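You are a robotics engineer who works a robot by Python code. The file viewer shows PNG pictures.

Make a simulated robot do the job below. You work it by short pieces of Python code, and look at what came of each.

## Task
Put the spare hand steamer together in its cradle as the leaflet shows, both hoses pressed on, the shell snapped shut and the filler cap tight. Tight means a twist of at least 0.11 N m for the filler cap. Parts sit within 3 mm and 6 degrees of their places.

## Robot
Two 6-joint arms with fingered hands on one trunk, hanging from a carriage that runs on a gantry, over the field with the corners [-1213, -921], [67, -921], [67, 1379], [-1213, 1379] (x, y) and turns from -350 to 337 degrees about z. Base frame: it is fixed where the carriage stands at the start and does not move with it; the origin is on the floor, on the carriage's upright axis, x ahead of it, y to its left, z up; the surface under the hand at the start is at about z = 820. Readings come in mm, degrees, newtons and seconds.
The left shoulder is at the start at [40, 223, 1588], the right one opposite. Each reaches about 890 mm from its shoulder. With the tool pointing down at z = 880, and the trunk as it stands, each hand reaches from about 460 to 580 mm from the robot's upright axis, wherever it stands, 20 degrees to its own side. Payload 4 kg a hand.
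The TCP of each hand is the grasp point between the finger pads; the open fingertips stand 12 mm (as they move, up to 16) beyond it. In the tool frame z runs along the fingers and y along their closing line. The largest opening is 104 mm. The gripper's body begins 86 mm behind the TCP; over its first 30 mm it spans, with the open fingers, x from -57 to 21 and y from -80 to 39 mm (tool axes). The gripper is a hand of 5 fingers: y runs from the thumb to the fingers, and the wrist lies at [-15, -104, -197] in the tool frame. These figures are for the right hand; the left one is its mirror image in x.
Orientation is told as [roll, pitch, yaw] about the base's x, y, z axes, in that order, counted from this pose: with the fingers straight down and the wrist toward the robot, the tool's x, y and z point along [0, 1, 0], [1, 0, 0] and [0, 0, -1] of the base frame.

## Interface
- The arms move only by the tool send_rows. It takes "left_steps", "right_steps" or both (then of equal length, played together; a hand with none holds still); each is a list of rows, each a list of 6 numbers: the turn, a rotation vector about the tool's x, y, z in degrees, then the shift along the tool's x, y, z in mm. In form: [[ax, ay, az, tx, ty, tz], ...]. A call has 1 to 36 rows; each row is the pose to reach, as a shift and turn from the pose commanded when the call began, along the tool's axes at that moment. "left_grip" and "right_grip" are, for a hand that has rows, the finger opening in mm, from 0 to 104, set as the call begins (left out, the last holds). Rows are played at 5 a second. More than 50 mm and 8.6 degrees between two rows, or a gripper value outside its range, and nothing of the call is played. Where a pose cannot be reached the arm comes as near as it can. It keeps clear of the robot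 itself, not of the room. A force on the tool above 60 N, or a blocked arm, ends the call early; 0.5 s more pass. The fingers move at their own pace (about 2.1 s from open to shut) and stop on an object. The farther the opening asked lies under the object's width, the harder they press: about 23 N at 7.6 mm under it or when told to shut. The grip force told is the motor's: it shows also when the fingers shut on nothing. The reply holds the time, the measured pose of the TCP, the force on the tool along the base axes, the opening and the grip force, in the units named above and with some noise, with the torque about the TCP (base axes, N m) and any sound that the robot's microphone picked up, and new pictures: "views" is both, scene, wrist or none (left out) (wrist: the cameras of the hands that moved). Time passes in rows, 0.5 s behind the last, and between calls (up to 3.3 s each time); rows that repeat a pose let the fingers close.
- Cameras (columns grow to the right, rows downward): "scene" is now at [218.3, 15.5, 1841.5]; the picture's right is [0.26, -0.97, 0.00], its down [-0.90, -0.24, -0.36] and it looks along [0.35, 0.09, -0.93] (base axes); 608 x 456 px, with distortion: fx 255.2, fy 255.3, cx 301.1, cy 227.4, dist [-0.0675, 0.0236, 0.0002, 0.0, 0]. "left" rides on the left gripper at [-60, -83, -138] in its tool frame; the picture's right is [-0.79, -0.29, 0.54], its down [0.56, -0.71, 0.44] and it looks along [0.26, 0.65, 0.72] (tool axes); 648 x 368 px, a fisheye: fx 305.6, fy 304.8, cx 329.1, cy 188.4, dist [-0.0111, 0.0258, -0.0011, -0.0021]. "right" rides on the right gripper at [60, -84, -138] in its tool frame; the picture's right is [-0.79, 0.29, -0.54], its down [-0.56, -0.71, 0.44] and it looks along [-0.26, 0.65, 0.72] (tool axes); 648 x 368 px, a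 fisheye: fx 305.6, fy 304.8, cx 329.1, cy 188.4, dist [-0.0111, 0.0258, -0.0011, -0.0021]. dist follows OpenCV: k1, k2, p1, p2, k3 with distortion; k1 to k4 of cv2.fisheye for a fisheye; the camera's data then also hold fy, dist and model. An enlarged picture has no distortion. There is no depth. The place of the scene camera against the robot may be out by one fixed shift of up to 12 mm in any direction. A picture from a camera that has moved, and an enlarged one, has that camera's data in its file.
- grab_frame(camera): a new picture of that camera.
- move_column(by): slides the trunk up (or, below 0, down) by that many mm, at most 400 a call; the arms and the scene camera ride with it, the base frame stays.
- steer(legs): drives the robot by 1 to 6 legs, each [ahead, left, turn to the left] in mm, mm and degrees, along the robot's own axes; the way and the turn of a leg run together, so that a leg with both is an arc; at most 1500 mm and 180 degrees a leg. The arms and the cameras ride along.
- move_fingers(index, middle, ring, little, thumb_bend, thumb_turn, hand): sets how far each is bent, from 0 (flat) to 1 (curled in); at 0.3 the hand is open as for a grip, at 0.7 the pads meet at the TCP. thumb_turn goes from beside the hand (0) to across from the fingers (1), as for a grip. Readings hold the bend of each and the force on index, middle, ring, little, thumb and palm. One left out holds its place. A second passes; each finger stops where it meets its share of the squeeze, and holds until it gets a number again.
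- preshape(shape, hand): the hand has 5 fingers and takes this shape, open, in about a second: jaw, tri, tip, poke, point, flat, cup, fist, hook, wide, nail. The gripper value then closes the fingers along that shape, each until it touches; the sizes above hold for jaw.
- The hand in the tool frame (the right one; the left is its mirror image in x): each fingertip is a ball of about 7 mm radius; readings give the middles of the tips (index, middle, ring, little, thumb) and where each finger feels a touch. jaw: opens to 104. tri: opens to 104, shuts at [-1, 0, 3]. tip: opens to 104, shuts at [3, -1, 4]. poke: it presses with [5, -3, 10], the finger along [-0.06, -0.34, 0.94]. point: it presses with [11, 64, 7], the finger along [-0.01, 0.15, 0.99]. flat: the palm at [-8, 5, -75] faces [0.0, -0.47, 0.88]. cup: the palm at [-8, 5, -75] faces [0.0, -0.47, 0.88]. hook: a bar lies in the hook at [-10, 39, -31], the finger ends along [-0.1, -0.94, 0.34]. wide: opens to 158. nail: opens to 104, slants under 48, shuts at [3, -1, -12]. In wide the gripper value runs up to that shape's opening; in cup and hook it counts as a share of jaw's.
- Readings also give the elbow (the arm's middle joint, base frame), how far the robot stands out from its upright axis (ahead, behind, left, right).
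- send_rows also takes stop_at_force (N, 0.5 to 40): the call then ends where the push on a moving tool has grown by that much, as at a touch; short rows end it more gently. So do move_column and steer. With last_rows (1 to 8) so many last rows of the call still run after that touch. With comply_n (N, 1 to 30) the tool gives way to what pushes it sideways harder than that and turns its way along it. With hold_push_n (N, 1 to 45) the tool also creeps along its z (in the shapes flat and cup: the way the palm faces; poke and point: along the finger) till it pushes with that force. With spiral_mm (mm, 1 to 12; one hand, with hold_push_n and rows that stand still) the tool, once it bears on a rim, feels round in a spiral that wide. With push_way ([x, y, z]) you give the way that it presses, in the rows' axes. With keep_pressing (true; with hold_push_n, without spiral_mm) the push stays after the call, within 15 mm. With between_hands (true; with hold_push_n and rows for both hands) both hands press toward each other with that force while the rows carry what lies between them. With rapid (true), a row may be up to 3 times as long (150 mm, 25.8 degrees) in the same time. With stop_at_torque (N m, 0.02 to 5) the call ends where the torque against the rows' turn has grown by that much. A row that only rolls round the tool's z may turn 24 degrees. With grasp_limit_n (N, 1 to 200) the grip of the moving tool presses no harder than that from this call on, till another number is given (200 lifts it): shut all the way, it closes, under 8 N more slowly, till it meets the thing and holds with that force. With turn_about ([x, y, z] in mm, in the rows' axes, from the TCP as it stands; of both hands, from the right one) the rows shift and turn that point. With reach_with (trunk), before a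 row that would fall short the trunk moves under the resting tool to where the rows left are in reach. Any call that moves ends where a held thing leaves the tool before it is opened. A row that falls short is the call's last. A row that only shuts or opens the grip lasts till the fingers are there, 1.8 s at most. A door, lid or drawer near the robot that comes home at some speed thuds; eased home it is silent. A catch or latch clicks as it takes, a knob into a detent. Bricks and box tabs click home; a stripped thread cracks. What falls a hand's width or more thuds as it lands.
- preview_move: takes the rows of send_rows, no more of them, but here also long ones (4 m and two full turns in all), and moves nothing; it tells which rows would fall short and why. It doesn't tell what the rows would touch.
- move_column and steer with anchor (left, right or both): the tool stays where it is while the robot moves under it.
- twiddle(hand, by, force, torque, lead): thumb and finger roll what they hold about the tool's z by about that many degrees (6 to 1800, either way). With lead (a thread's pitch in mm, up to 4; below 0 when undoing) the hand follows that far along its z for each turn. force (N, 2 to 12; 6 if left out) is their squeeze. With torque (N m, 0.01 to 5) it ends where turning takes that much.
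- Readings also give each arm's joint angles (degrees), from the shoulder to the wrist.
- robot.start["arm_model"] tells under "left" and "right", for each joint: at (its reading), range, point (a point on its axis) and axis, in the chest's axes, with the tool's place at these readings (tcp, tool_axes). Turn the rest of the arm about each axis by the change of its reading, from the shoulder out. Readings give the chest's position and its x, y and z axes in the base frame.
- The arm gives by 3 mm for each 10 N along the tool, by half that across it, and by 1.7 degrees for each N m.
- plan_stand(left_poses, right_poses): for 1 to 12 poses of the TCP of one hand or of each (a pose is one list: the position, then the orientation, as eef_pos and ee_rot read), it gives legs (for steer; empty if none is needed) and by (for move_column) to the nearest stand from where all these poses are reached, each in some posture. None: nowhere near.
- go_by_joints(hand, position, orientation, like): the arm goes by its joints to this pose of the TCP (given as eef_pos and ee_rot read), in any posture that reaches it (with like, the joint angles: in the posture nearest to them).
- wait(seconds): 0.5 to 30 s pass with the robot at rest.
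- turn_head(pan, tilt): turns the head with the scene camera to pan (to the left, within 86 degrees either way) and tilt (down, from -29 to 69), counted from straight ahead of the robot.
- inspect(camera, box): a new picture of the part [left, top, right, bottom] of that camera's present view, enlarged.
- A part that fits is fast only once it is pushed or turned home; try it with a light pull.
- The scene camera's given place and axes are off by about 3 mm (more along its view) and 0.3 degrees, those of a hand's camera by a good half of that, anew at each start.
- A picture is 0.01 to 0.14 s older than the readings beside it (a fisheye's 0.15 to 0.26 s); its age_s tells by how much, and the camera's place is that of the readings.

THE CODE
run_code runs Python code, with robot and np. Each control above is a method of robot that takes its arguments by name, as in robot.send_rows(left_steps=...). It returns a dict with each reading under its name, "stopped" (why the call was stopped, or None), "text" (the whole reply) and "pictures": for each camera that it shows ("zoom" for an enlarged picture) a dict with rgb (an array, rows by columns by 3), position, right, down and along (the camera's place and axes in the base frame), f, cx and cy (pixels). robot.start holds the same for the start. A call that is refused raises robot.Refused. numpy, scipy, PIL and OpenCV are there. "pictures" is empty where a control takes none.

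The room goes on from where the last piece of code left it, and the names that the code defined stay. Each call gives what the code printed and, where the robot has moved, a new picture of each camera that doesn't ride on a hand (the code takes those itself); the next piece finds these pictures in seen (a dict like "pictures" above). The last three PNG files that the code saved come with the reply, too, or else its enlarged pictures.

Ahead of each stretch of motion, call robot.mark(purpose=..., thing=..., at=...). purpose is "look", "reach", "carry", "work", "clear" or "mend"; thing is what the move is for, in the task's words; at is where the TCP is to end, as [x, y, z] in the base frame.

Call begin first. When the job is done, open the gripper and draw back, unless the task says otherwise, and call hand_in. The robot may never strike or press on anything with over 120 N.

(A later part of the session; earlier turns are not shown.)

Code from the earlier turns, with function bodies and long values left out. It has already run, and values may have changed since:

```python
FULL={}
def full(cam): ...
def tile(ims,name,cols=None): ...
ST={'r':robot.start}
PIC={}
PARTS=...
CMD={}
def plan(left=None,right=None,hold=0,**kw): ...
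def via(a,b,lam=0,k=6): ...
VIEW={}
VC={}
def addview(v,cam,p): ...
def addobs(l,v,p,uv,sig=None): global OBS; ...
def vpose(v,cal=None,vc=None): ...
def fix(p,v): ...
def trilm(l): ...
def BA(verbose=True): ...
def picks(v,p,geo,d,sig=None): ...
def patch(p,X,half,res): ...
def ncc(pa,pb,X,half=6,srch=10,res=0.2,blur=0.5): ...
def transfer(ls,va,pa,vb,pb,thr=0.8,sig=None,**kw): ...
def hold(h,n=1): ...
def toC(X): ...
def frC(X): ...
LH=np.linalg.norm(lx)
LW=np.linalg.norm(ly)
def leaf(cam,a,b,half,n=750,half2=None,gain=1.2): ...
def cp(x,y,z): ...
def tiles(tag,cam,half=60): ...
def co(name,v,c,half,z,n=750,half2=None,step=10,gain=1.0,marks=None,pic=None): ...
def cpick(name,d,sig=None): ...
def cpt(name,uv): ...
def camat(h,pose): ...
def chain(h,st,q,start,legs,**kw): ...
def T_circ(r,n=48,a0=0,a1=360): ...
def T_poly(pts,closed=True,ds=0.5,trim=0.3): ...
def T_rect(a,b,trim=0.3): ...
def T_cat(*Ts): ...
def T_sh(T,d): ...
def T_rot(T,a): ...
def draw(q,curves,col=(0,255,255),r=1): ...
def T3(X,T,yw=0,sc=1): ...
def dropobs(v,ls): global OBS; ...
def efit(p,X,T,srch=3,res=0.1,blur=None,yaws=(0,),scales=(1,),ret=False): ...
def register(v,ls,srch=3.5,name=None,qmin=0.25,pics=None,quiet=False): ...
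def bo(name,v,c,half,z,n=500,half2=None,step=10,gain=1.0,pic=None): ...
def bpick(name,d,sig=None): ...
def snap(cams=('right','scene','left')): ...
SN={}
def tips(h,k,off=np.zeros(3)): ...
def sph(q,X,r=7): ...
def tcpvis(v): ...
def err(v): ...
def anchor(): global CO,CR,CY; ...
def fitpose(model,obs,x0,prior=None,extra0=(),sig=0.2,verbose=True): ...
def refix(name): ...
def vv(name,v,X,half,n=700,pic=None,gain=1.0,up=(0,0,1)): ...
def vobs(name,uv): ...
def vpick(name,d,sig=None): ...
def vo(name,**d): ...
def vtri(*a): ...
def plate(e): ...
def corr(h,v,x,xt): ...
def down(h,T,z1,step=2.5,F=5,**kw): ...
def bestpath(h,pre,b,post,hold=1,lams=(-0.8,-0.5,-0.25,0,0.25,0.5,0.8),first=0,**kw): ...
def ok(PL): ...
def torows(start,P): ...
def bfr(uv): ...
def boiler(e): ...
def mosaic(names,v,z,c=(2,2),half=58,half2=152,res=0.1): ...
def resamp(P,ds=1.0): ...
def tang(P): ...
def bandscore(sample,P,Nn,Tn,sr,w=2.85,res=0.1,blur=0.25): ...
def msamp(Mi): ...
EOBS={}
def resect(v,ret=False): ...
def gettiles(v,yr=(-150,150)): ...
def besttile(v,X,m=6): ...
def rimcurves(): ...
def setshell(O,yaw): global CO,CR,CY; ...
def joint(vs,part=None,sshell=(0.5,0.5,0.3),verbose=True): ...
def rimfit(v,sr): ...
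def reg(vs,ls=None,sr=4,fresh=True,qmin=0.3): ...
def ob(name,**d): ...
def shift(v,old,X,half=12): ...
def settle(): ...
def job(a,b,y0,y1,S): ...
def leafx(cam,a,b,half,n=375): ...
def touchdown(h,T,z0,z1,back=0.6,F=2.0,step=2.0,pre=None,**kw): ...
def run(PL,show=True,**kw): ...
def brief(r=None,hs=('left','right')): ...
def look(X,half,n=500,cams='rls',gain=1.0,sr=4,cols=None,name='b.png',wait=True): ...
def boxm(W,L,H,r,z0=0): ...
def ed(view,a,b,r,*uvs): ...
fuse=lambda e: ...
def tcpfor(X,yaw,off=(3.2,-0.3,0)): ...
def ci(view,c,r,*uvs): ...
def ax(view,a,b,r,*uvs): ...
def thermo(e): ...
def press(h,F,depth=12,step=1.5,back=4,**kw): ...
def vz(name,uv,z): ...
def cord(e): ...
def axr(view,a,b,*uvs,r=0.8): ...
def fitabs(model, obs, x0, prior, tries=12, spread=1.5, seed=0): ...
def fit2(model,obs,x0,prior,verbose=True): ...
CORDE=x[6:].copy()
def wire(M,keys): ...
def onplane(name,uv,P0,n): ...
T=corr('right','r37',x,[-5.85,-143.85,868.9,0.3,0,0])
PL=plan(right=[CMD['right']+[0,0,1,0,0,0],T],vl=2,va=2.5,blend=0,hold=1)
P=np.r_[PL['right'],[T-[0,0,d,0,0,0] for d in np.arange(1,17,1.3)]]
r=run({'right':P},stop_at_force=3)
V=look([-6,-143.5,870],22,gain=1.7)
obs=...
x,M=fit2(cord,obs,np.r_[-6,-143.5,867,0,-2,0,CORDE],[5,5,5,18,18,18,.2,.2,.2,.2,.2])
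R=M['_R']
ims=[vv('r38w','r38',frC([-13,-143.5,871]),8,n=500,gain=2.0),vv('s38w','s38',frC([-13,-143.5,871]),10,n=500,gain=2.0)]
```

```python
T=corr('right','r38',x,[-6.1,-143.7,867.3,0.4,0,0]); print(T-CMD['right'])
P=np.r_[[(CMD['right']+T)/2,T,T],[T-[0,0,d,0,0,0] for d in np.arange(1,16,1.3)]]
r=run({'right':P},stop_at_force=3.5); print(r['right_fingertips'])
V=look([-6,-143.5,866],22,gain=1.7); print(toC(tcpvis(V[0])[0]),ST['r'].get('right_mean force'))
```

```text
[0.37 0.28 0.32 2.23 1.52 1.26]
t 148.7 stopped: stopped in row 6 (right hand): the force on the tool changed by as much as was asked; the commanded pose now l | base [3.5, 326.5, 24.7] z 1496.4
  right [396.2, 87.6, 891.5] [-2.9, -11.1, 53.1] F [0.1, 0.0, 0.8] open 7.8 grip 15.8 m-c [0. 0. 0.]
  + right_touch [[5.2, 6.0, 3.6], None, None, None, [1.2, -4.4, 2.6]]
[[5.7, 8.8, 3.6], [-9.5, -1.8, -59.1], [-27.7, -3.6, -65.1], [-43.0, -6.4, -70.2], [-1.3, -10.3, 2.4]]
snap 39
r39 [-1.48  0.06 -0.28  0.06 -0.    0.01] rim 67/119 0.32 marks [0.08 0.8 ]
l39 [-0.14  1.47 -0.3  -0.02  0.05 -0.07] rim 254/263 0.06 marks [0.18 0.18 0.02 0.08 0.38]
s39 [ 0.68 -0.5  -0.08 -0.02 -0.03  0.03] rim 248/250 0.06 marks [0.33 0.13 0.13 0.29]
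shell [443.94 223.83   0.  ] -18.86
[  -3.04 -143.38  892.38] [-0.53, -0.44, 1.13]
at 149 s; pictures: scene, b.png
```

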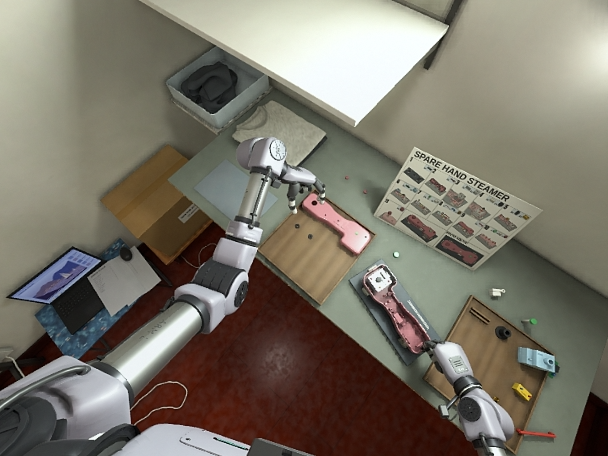

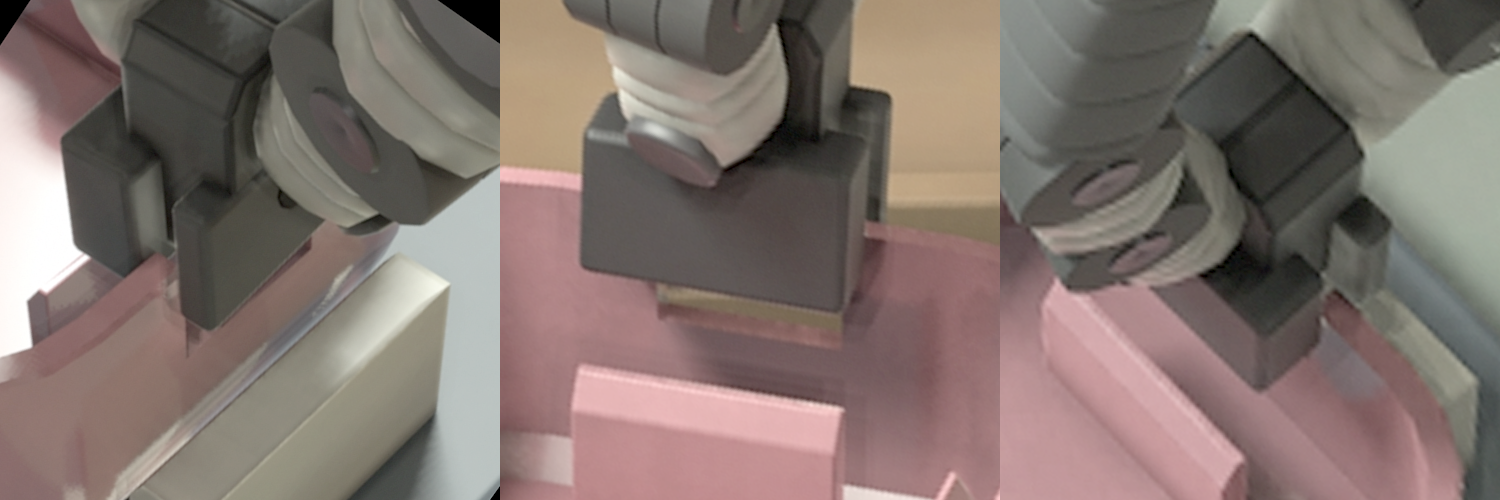

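```python
VC['r39']=VC['r38'].copy(); reg(V,sr=2.5,fresh=False)
obs=axr('r39v','KBH0','KBH1',(62,155),(74,238))+axr('r39v','KBH0','KBT0',(83,252),(120,275))+axr('r39v','KBH1','KFH1',(70,132),(115,93))\
 +axr('r39v','NBH0','NBH1',(173,215),(181,305))+axr('r39v','NBH0','NBT0',(188,320),(203,329))+axr('r39v','NBT0','NFT0',(220,325),(312,236))\
 +axr('l39v','KFH0','KFH1',(83,140),(80,258))+axr('l39v','KBH0','KFH0',(92,271),(330,311))+axr('l39v','KBT0','KBT1',(367,150),(364,262))+axr('l39v','NBT0','NBT1',(392,105),(388,215))+axr('l39v','NBT1','NFT1',(358,88),(385,91))\
 +axr('s39v','KBH0','KFH0',(160,290),(248,385))+axr('s39v','KBH0','KBT0',(268,386),(315,345))+axr('s39v','NBT0','NBT1',(389,235),(384,280))
x,M=fit2(cord,obs,np.r_[-6,-143.5,867,0,-2,0,CORDE],[5,5,5,18,18,18,.2,.2,.2,.2,.2]); R=M['_R']
print([ (x[:3]+R@np.array([s*7.9,0,3])).round(2) for s in(-1,1)],toC(tcpvis('r39')[0]))
# head block width from the old top views
tile([bo('l1_cord','l1',(503,-8),14,847.5,n=500,step=2,gain=2.0),vv('l7c','l7',(504,-8,838),15,n=500,pic=PIC['l7X'],gain=2)],'a.png')
```

```text
r39 [-1.64 -1.4  -1.36 -0.09  0.08  0.27] rim 220/221 0.07 marks [0.19 0.06 0.05 0.03 0.19]
l39 [ 0.17  1.78 -0.26 -0.02  0.05 -0.13] rim 254/263 0.06 marks [0.18 0.19 0.03 0.08 0.32]
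s39 [ 0.69 -0.31 -0.08 -0.   -0.04 -0.02] rim 249/250 0.06 marks [0.33 0.12 0.12 0.31]
shell [443.8 224.1   0. ] -18.92
pose [  -5.01 -144.31  866.92   -1.34   -1.59    1.14   23.7     4.41    7.87    3.57   13.87] 
  sd [0.1  0.2  0.13 0.97 0.52 0.58 0.13 0.16 0.16 0.16 0.16] 
  res [0.02 0.02 0.05 0.1  0.03 0.1  0.03 0.01 0.   0.04 0.05 0.06 0.01 0.15 0.15 0.   0.03 0.09 0.08 0.07 0.11 0.02 0.4  0.02 0.11 0.09 0.16 0.14]
[array([ -12.99, -144.4 ,  869.7 ]), array([   2.8 , -144.09,  870.14])] [  -2.77 -144.93  891.  ]
at 149 s; pictures: a.png
```

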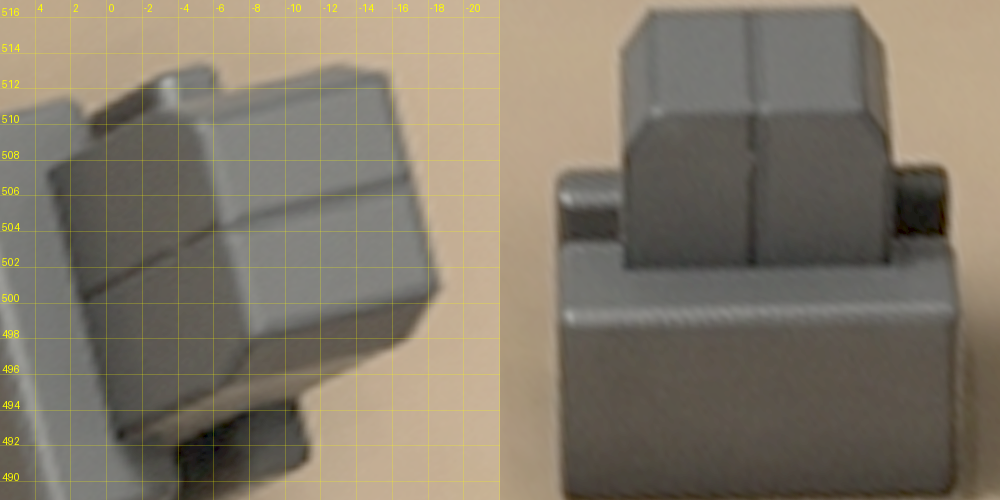

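```python
c=CMD['right']+[0,0,1.6,0,0,0]
T=corr('right','r39',x,[-5.95,-143.8,868.5,-1.0,-0.8,0.6]); print(T-CMD['right'])
P=np.r_[[c,c,T,T],[T-[0,0,d,0,0,0] for d in np.arange(1,17,1.3)]]
r=run({'right':P},stop_at_force=3.5); print(r['right_fingertips'])
VC_prev=VC['r39'].copy()
def look(X,half,n=500,cams='rls',gain=1.0,sr=3,cols=None,name='b.png',wait=True,warm=None):
    if wait: settle()
    k=snap(tuple(c for c in('right','left','scene') if c[0] in cams)); V=[c+str(k) for c in cams]
    for v in V:
        prev=[w for w in EOBS if w[0]==v[0] and w!=v]
        if prev and v[0]!='r': VC[v]=VC[prev[-1]].copy()*0.7
        if v[0]=='r':
            # start from the place that the arm's reading gives
            VC[v][:3]=SN[k]['meas']['right'][0]+[0,0,0.3]-tcpvis(v)[0]
    reg(V,sr=sr)
    for v in V:
        if v[0]=='r' and EOBS.get(v) is not None:
            pass
    tile([vv(v+'v',v,frC(X),half,n=n,gain=gain) for v in V],name,cols); return V
V=look([-6,-143.5,866],22,gain=1.7); print(toC(tcpvis(V[0])[0]),ST['r'].get('right_mean force'))
```

```text
[-0.47  0.53  1.54  0.88 -0.06 -0.7 ]
t 153.1 stopped: stopped in row 17 (right hand): the force on the tool changed by as much as was asked; the commanded pose now  | base [3.5, 326.5, 24.7] z 1496.4
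  right [395.1, 86.9, 879.3] [-1.7, -10.7, 52.2] F [-1.1, -0.1, 1.0] open 7.8 grip 16.2 m-c [0. 0. 0.]
  + right_touch [[4.2, 5.5, 3.9], None, None, None, [0.9, -4.6, 3.3]]
[[5.7, 8.8, 3.6], [-9.5, -1.8, -59.1], [-27.7, -3.6, -65.1], [-43.0, -6.4, -70.2], [0.3, -9.4, 1.0]]
snap 40
r40 [-1.17 -0.88 -0.64 -0.21  0.01  0.22] rim 214/214 0.04 marks [0.16 0.07 0.03 0.03 0.25]
l40 [ 0.24  1.7  -0.28 -0.02  0.06 -0.13] rim 255/266 0.09 marks [0.13 0.21 0.1  0.08 0.18]
s40 [ 0.52 -0.3   0.14 -0.01 -0.03 -0.  ] rim 246/251 0.11 marks [0.24 0.25 0.15 0.72]
shell [443.67 224.06   0.  ] -18.94
[  -3.48 -144.73  879.09] [-0.09, 0.05, 1.21]
at 154 s; pictures: scene, b.png
```

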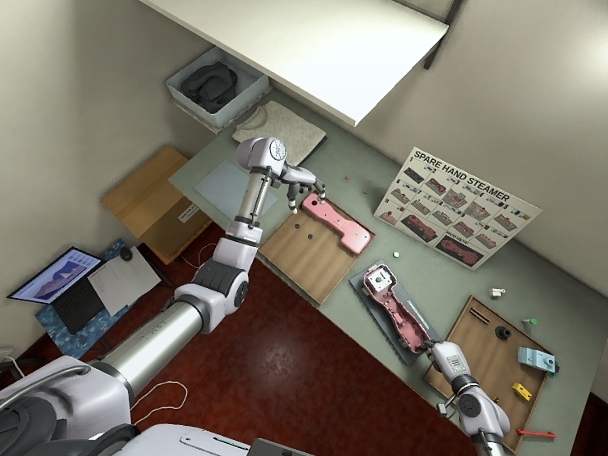

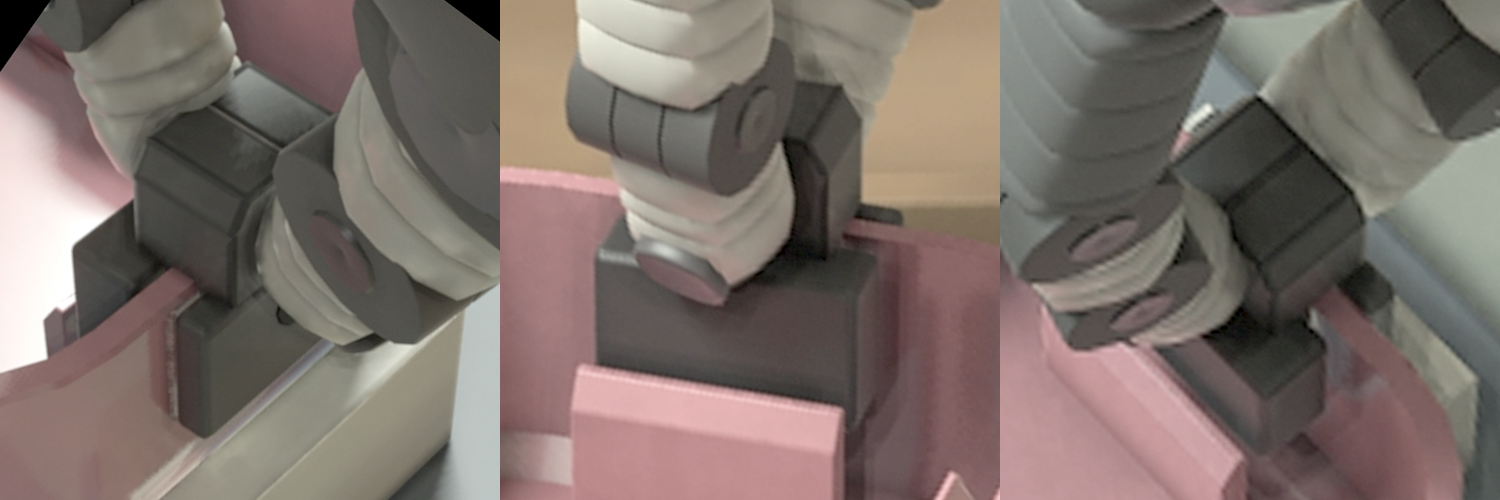

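```python
robot.mark(purpose='work',thing='cord grip',at=[float(v) for v in CMD['right'][:3]])
r=down('right',CMD['right']-[0,0,1.5,0,0,0],CMD['right'][2]-12,step=1.5,F=19,grasp_limit_n=22); print(r['right_fingertips'],r['right_finger forces'])
```

```text
t 155.5 stopped: stopped in row 7 (right hand): the force on the tool changed by as much as was asked; the commanded pose now l | base [3.5, 326.5, 24.7] z 1496.2
  right [394.7, 87.3, 878.8] [-1.8, -11.0, 52.2] F [0.1, 0.0, 2.1] open 7.3 grip 21.8 m-c [0. 0. 0.]
  + right_touch [[4.0, 7.8, 6.2], None, None, None, [-0.9, -4.0, 2.4]]
[[5.7, 8.8, 3.6], [-9.5, -1.8, -59.1], [-27.7, -3.6, -65.1], [-43.0, -6.4, -70.2], [-2.7, -9.0, 1.5]] [21.9, 0.0, 0.0, 0.0, 18.9, 0.0]
at 155 s; pictures: scene
```

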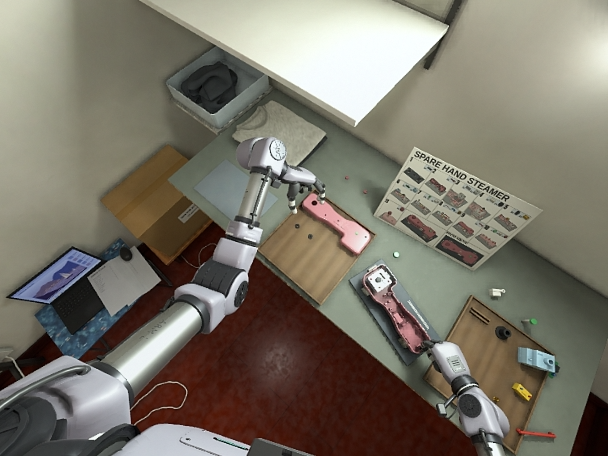

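```python
import inspect as _i
print(brief())
print(CMD)
print(PARTS)
print(ST['r']['text'])
print(sorted(PIC.keys()))
```

```text
t 155.5 stopped: stopped in row 7 (right hand): the force on the tool changed by as much as was asked; the commanded pose now l | base [3.5, 326.5, 24.7] z 1496.2
  left [472.4, 635.7, 1058.6] [-27.9, 3.7, -23.3] F [0.4, -0.3, -0.2] open 71.8 grip 0.0 m-c [0.7 0.9 0.9]
  right [394.7, 87.3, 878.8] [-1.8, -11.0, 52.2] F [0.1, 0.0, 2.1] open 7.3 grip 21.8 m-c [0. 0. 0.]
  + right_touch [[4.0, 7.8, 6.2], None, None, None, [-0.9, -4.0, 2.4]]
None
{'left': array([ 471.7,  634.8, 1057.7,  -28.1,    3.7,  -23.3]), 'right': array([394.7,  87.3, 878.8,  -1.8, -11. ,  52.2])}
{'boiler': (632, 76, 835), 'trigger': (720, -38, 830), 'tank': (600, -232, 850), 'cord': (500, -10, 830), 'thermo': (361, -80, 830), 'fuse': (289, -70, 825), 'pump': (484, -238, 832), 'red': (400, -312, 828), 'blue': (315, -345, 825), 'pcb': (612, -298, 825), 'plate': (620, -30, 835), 'filter': (700, -170, 840), 'spring': (412, -185, 828), 'cap': (297, -135, 830), 'gcap': (615, 322, 825), 'knob': (552, 797, 825), 'plug1': (762, 566, 825), 'plug2': (768, 662, 825)}
time_s: 155.5
left_eef_pos: [472.4, 635.7, 1058.6]
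left_ee_rot: [-27.9, 3.7, -23.3]
left_contact_force: [0.4, -0.3, -0.2]
left_torque: [0.01, -0.02, -0.01]
left_opening: 71.8
left_grasp_force: 0.0
left_shape: tri
left_bend: [0.42, 0.42, 0.95, 0.96, 0.43, 0.99]
left_finger forces: [0.0, 0.0, 0.0, 0.1, 0.1, 0.1]
left_fingertips: [[-8.3, 43.0, 4.0], [9.6, 43.0, 3.9], [26.3, -7.1, -56.2], [42.1, -9.1, -61.7], [-0.3, -44.4, 3.6]]
left_joint angles: [32.9, -5.4, 0.0, 71.3, 36.8, -94.1, -28.9]
left_elbow: [153.8, 608.5, 1224.8]
right_eef_pos: [394.7, 87.3, 878.8]
right_ee_rot: [-1.8, -11.0, 52.2]
right_contact_force: [0.1, 0.0, 2.1]
right_torque: [0.03, -0.01, -0.09]
right_opening: 7.3
right_grasp_force: 21.8
right_shape: tip
right_bend: [0.7, 1.0, 1.0, 1.0, 0.68, 1.0]
right_finger forces: [21.9, 0.0, 0.0, 0.0, 18.9, 0.0]
right_fingertips: [[5.7, 8.8, 3.6], [-9.5, -1.8, -59.1], [-27.7, -3.6, -65.1], [-43.0, -6.4, -70.2], [-2.7, -9.0, 1.5]]
right_touch: [[4.0, 7.8, 6.2], -, -, -, [-0.9, -4.0, 2.4]]
right_joint angles: [-38.4, 36.0, 0.0, 101.9, 74.0, -19.7, -55.1]
right_elbow: [82.0, -104.9, 1261.2]
right joints allow a turn about the tool's z of: [20.0, -140.0]
trunk travel left (down, up): [-670.0, 130.0]
robot x, y, heading: [3.5, 326.5, 24.7]
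stands out: [643.0, 184.0, 283.0, 510.0]
chest position: [3.3, 327.4, 1496.2]
chest axes: [[0.9088, 0.4172, 0.0], [-0.4172, 0.9088, -0.0001], [0.0, 0.0001, 1.0]]
head pan, tilt: [14.9, 68.8]
stopped in row 7 (right hand): the force on the tool changed by as much as was asked; the commanded pose now lies on the row's line, as far along as the tool got
['l10_full', 'l11_full', 'l12_full', 'l12v', 'l13_full', 'l13v', 'l14_full', 'l14v', 'l15_full', 'l15v', 'l17_full', 'l17v', 'l18_full', 'l18v', 'l19_full', 'l19v', 'l1_blue', 'l1_boiler', 'l1_cap', 'l1_cord', 'l1_crA', 'l1_crB', 'l1_cradle', 'l1_filter', 'l1_fuse', 'l1_pcb', 'l1_plate', 'l1_pump', 'l1_red', 'l1_spring', 'l1_tank', 'l1_thermo', 'l1_trigger', 'l1c', 'l20_full', 'l20v', 'l23_full', 'l23v', 'l24_full', 'l24v', 'l25_full', 'l25v', 'l28_full', 'l28v', 'l29_full', 'l29v', 'l2_mid', 'l2_shell', 'l2_tail', 'l30_full', 'l30v', 'l31_cord', 'l31_full', 'l31v', 'l34_full', 'l34v', 'l35_full', 'l35v', 'l36_full', 'l36v', 'l37_full', 'l37v', 'l38_full', 'l38v', 'l39_full', 'l39v', 'l40_full', 'l40v', 'l4_tail', 'l5', 'l5_boiler', 'l5_cord', 'l5_plate', 'l5_thermo', 'l5_trigger', 'l5c', 'l7', 'l7H', 'l7N', 'l7P', 'l7T', 'l7X', 'l7c', 'l8_cap', 'l8_fuse', 'l9', 'l9H', 'l9N', 'l9P', 'l9T', 'l9_boiler', 'l9_cord', 'l9_gcap', 'l9_plate', 'l9_plug1', 'l9_plug2', 'l9_upper', 'l9c', 'r10_boiler', 'r10_full', 'r10_plate', 'r10_tips', 'r10_trigger', 'r11_boiler', 'r11_full', 'r11_plate', 'r12_full', 'r12v', 'r13_full', 'r13v', 'r14_full', 'r14v', 'r15_boiler', 'r15_filter', 'r15_full', 'r15_trigger', 'r15v', 'r16_boiler', 'r16_full', 'r17_full', 'r17v', 'r18_full', 'r18v', 'r19_full', 'r19v', 'r20_full', 'r20v', 'r21_full', 'r21_fuse', 'r21_thermo', 'r21t', 'r22_full', 'r22t', 'r23_full', 'r23v', 'r24_full', 'r24v', 'r26_full', 'r26_thermo',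 'r27_full', 'r27t', 'r28_full', 'r28v', 'r29_full', 'r29v', 'r30_full', 'r30v', 'r32_cord', 'r32_full', 'r33_full', 'r33t', 'r34_full', 'r34v', 'r35_full', 'r35v', 'r36_full', 'r36v', 'r36w', 'r37_full', 'r37v', 'r38_full', 'r38v', 'r38w', 'r39_full', 'r39v', 'r40_full', 'r40v', 'r9H', 'r9_knob', 'r9_upper', 's0_cradle', 's0_rtray', 's10_full', 's10_tips', 's11_full', 's12_full', 's12v', 's13_full', 's14_full', 's15_full', 's15v', 's17_full', 's17v', 's18_full', 's18v', 's19_full', 's19v', 's1_blue', 's1_boiler', 's1_cap', 's1_cord', 's1_crA', 's1_crB', 's1_cradle', 's1_filter', 's1_fuse', 's1_gcap', 's1_knob', 's1_pcb', 's1_plate', 's1_plug1', 's1_plug2', 's1_pump', 's1_red', 's1_rtray', 's1_shell', 's1_spring', 's1_tank', 's1_thermo', 's1_trigger', 's20_full', 's20v', 's23_full', 's23v', 's24_full', 's24v', 's25_full', 's25v', 's28_full', 's28v', 's29_full', 's29v', 's2_blue', 's2_boiler', 's2_cap', 's2_cord', 's2_crA', 's2_crB', 's2_cradle', 's2_filter', 's2_fuse', 's2_gcap', 's2_head', 's2_knob', 's2_pcb', 's2_plate', 's2_plug1', 's2_plug2', 's2_pump', 's2_red', 's2_rtray', 's2_shell', 's2_spring', 's2_tank', 's2_thermo', 's2_trigger', 's2_upper', 's2c', 's30_full', 's30v', 's31_cord', 's31_full', 's31v', 's34_full', 's34v', 's35_full', 's35v', 's36_full', 's36v', 's36w', 's37_full', 's37v', 's38_full', 's38v', 's38w', 's39_full', 's39v', 's40_full', 's40v', 's4_shell', 's5', 's6', 's7', 's7H', 's7N', 's7P', 's7T', 's9', 's9H', 's9N', 's9P', 's9T', 's9_boiler', 's9_cord', 's9_filter', 's9_gcap', 's9_knob', 's9_plate', 's9_plug1', 's9_plug2', 's9_trigger', 's9_upper', 's9c']
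at 155 s; pictures: none, as the robot has not moved
```

```python
import dis
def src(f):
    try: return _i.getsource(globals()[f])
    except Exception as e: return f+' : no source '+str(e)
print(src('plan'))
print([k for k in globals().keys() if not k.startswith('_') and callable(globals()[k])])
print([ (k,v) for k,v in seen['scene'].items() if k!='rgb'] if 'scene' in seen else None)
```

```text
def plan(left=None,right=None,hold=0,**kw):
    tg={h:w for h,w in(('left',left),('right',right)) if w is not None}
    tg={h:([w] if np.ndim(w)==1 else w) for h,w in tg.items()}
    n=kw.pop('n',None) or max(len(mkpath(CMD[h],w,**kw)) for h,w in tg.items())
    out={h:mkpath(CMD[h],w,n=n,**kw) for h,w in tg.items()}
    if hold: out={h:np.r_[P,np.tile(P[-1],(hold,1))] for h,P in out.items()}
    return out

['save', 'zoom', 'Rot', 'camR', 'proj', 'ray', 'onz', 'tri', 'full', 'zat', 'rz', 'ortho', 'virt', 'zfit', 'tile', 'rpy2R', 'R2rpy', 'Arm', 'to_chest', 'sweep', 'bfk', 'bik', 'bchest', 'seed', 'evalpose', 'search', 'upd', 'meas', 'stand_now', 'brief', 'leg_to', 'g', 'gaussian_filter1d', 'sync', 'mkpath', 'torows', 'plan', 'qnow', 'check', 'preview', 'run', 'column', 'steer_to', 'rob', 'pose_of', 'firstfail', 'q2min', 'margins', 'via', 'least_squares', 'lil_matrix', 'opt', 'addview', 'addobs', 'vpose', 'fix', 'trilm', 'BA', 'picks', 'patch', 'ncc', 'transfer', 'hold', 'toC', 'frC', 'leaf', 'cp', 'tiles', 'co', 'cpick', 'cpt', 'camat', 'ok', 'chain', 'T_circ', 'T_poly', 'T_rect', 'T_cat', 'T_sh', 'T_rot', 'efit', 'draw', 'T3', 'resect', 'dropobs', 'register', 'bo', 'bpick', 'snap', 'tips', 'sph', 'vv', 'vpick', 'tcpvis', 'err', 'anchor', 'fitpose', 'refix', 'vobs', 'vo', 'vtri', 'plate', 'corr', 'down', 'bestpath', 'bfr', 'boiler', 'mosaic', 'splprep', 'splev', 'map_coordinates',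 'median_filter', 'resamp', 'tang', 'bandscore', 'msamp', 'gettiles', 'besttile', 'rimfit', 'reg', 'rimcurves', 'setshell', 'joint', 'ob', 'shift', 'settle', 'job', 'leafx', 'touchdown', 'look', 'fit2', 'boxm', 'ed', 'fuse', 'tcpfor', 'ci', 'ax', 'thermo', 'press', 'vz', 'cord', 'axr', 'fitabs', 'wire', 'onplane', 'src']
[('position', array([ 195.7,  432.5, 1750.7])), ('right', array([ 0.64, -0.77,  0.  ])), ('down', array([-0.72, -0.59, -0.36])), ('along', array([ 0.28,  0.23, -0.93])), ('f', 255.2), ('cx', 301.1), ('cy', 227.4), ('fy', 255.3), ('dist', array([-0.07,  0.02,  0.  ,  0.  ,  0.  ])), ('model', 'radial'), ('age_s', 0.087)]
at 155 s; pictures: none, as the robot has not moved
```

```python
from PIL import Image
p=robot.grab_frame(camera='scene')['pictures']['scene']
Image.fromarray(p['rgb']).resize((1216,912),Image.LANCZOS).save('a.png')
p=robot.grab_frame(camera='left')['pictures']['left']
Image.fromarray(p['rgb']).resize((1296,736),Image.LANCZOS).save('b.png')
p=robot.grab_frame(camera='right')['pictures']['right']
Image.fromarray(p['rgb']).resize((1296,736),Image.LANCZOS).save('c.png')
import os
print(os.getcwd(), os.listdir('.'))
```

```text
/workdir/runs/start0 ['now.json', '.link', 'r.png', 't.png', '.new', 'a.png', '.mark', 'c.png', 's.png', '.shown', 'z3.png', 'z1.png', 'l.png', 'printed.txt', 'pics', 'z2.png', 'o.png', 'b.png']
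at 155 s; pictures: a.png, b.png, c.png
```

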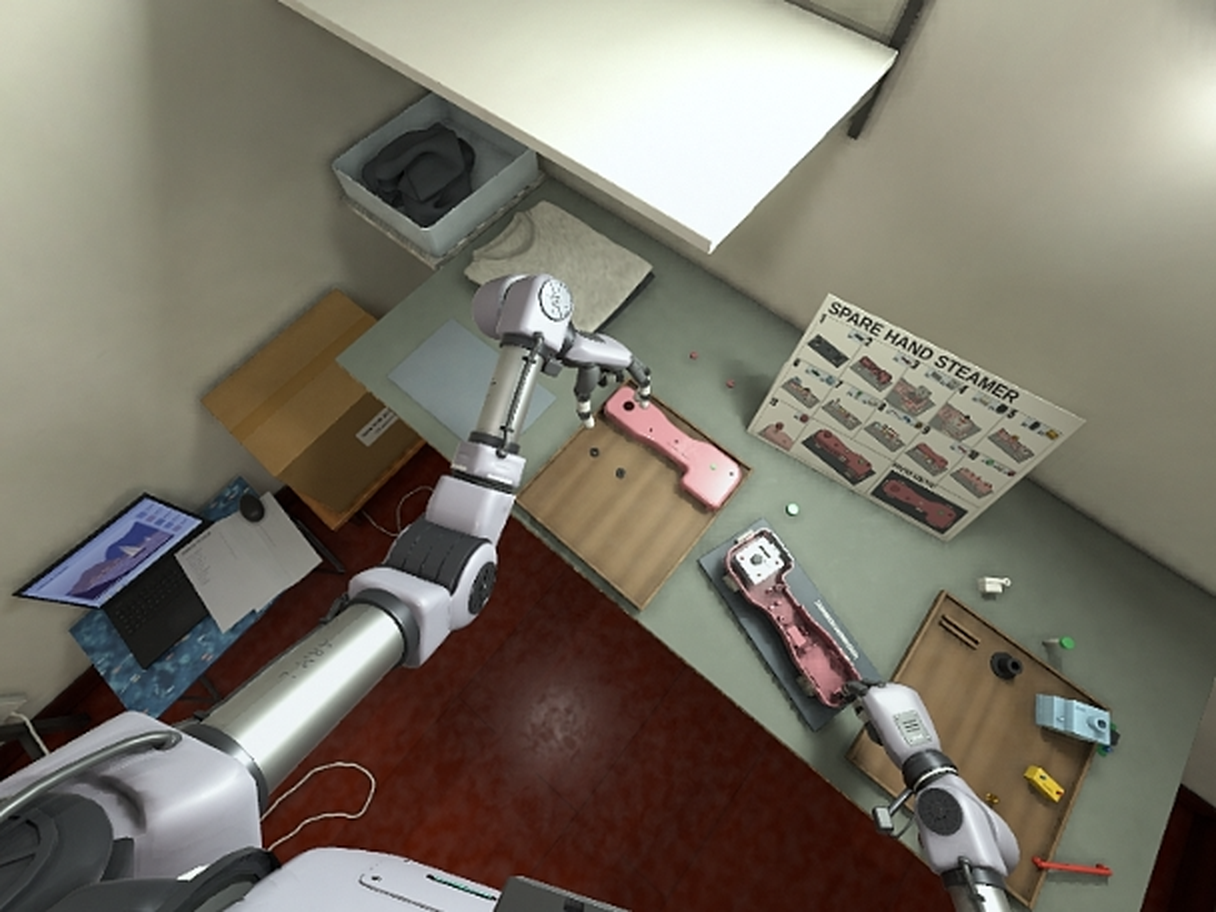

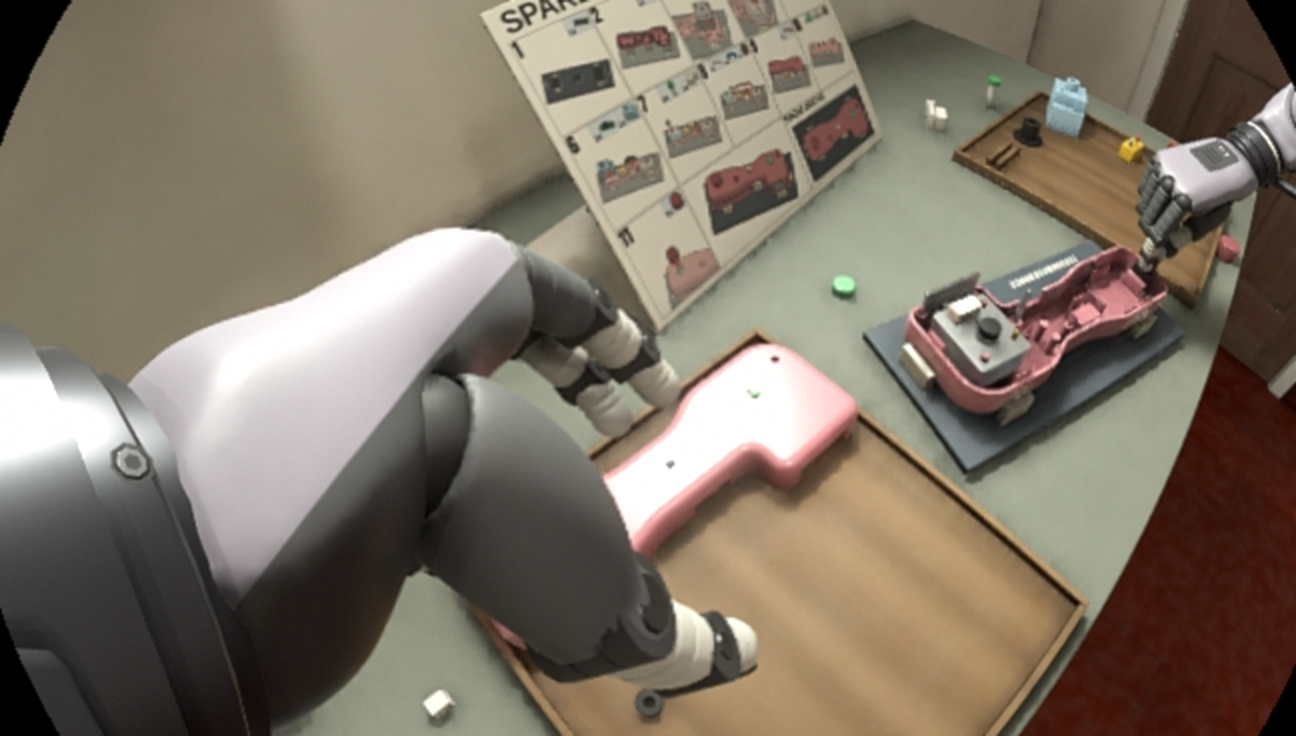

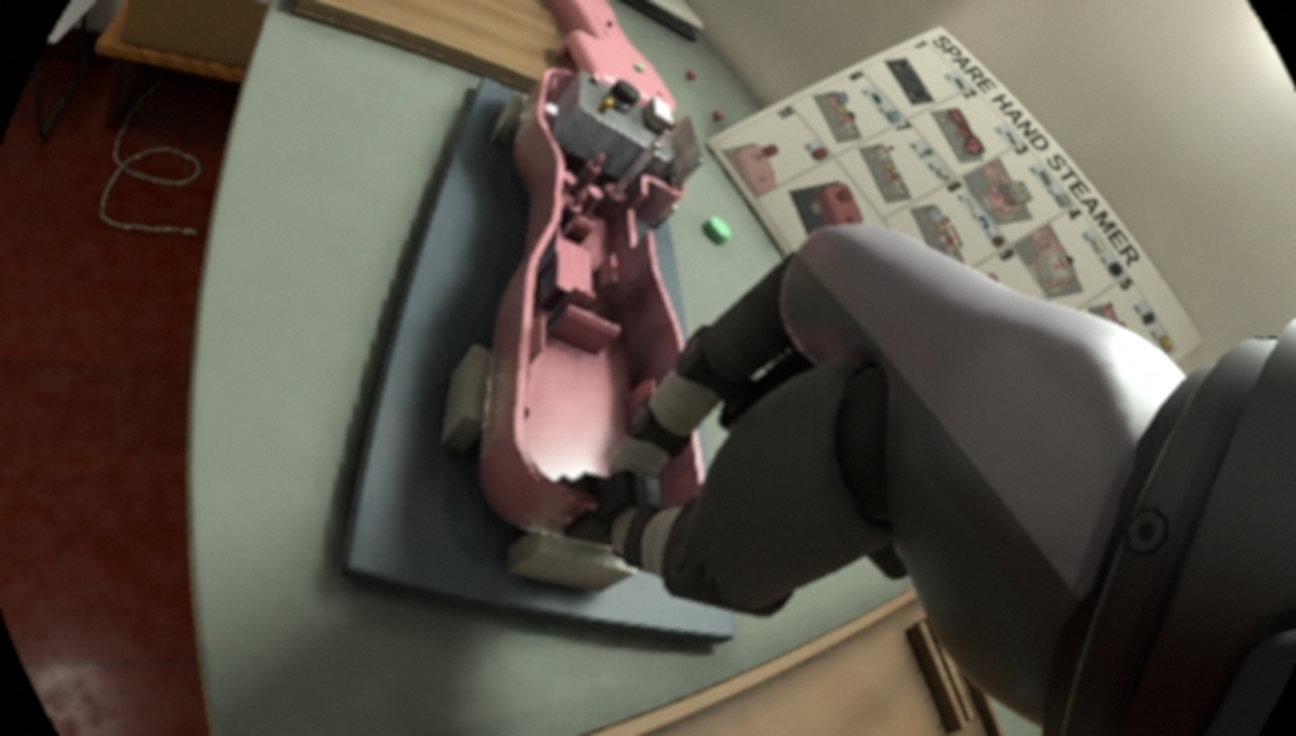

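```python
FULL['scene']=full('scene')
print(LH,LW)
ims=[leaf('scene',a,b,60,n=600,gain=1.3) for a,b in((0.89,0.31),(0.11,0.55),(0.30,0.55),(0.5,0.55))]
tile(ims,'a.png',2)
k=snap(('scene',))
tile([vv('s41_pump','s%d'%k,(489,-236,835),45,n=600),vv('s41_pcb','s%d'%k,(615,-298,825),45,n=600),Image.fromarray(PIC['s2_pump']['rgb']).resize((800,600)),Image.fromarray(PIC['s1_pump']['rgb']).resize((800,600))],'b.png',2)
```

```text
299.4093153193468 422.68335269595843
snap 41
at 155 s; pictures: a.png, b.png
```

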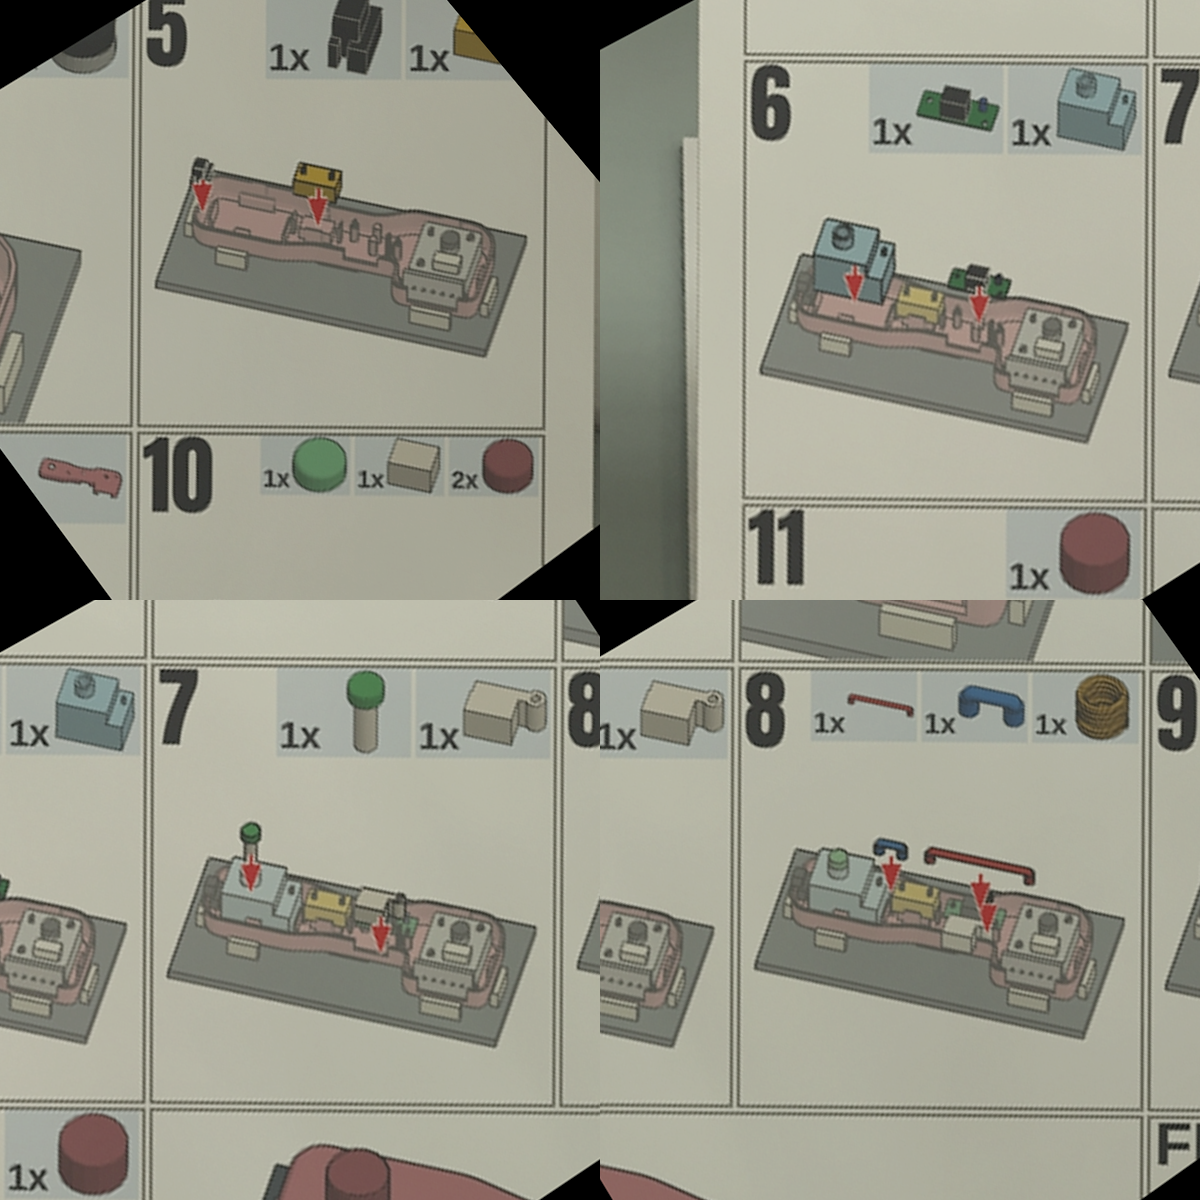

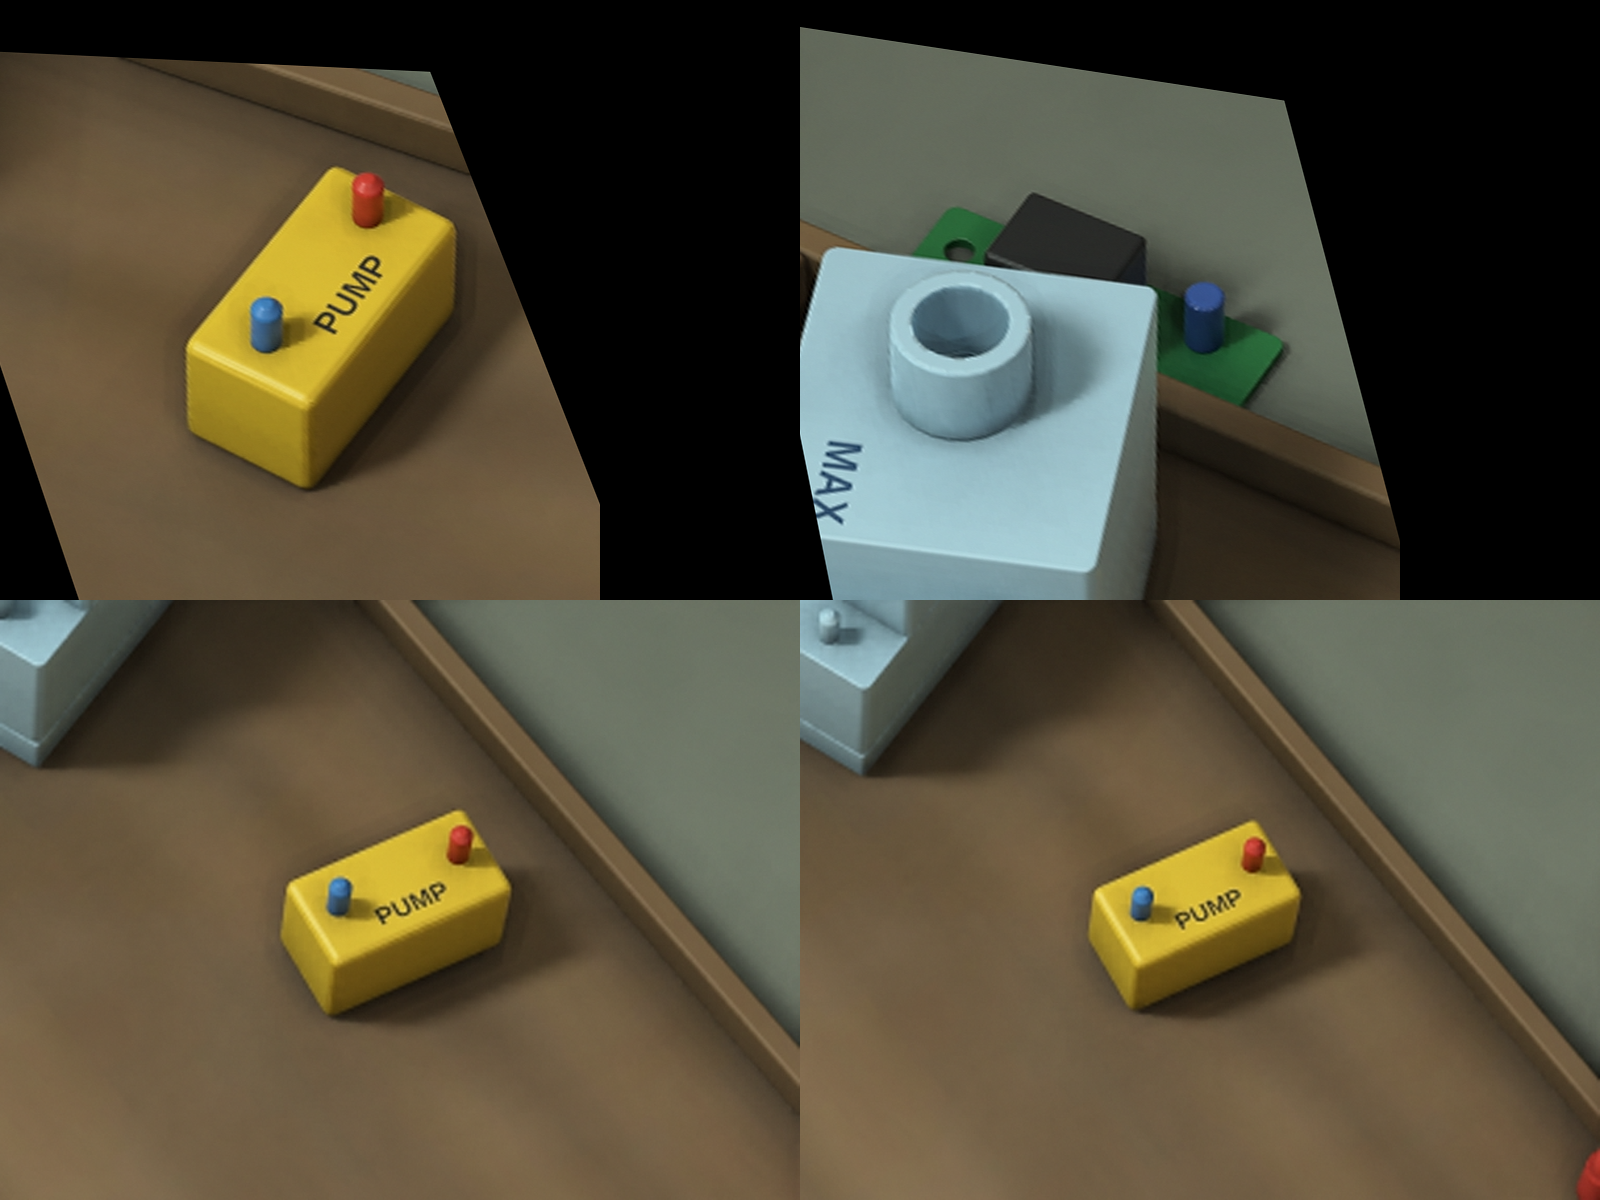

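```python
print(VIEW.keys())
tile([vv('s2_pumpv','s2',(489,-236,835),40,n=700,pic=PIC['s2_pump']),vv('s41_pump','s41',(489,-236,835),40,n=700),vv('l1_pumpv','l1',(489,-236,835),40,n=700,pic=PIC['l1_pump'])],'a.png',3)
print(VC['s41'],VC['s40'],VC['s2'])
```

```text
dict_keys(['s0', 's1', 's2', 'l0', 'l1', 'l2', 'r0', 'l4', 's4', 'l5', 's5', 'l6', 's6', 'l7', 's7', 'l8', 's9', 'l9', 'r9', 'r10', 's10', 'l10', 'r11', 's11', 'l11', 'r12', 's12', 'l12', 'r13', 's13', 'l13', 'r14', 's14', 'l14', 'r15', 's15', 'l15', 'r16', 'r17', 's17', 'l17', 'r18', 's18', 'l18', 'r19', 's19', 'l19', 'r20', 's20', 'l20', 'tmp', 'r21', 'r22', 'r23', 'l23', 's23', 'r24', 'l24', 's24', 'l25', 's25', 'r26', 'r27', 'r28', 'l28', 's28', 'r29', 'l29', 's29', 'r30', 'l30', 's30', 'l31', 's31', 'r32', 'r33', 'r34', 'l34', 's34', 'r35', 'l35', 's35', 'r36', 'l36', 's36', 'r37', 'l37', 's37', 'r38', 'l38', 's38', 'r39', 'l39', 's39', 'r40', 'l40', 's40', 's41'])
[0. 0. 0. 0. 0. 0.] [ 0.52 -0.3   0.14 -0.01 -0.03 -0.  ] [ 0.73  0.14  0.07 -0.   -0.04  0.  ]
at 155 s; pictures: none, as the robot has not moved
```

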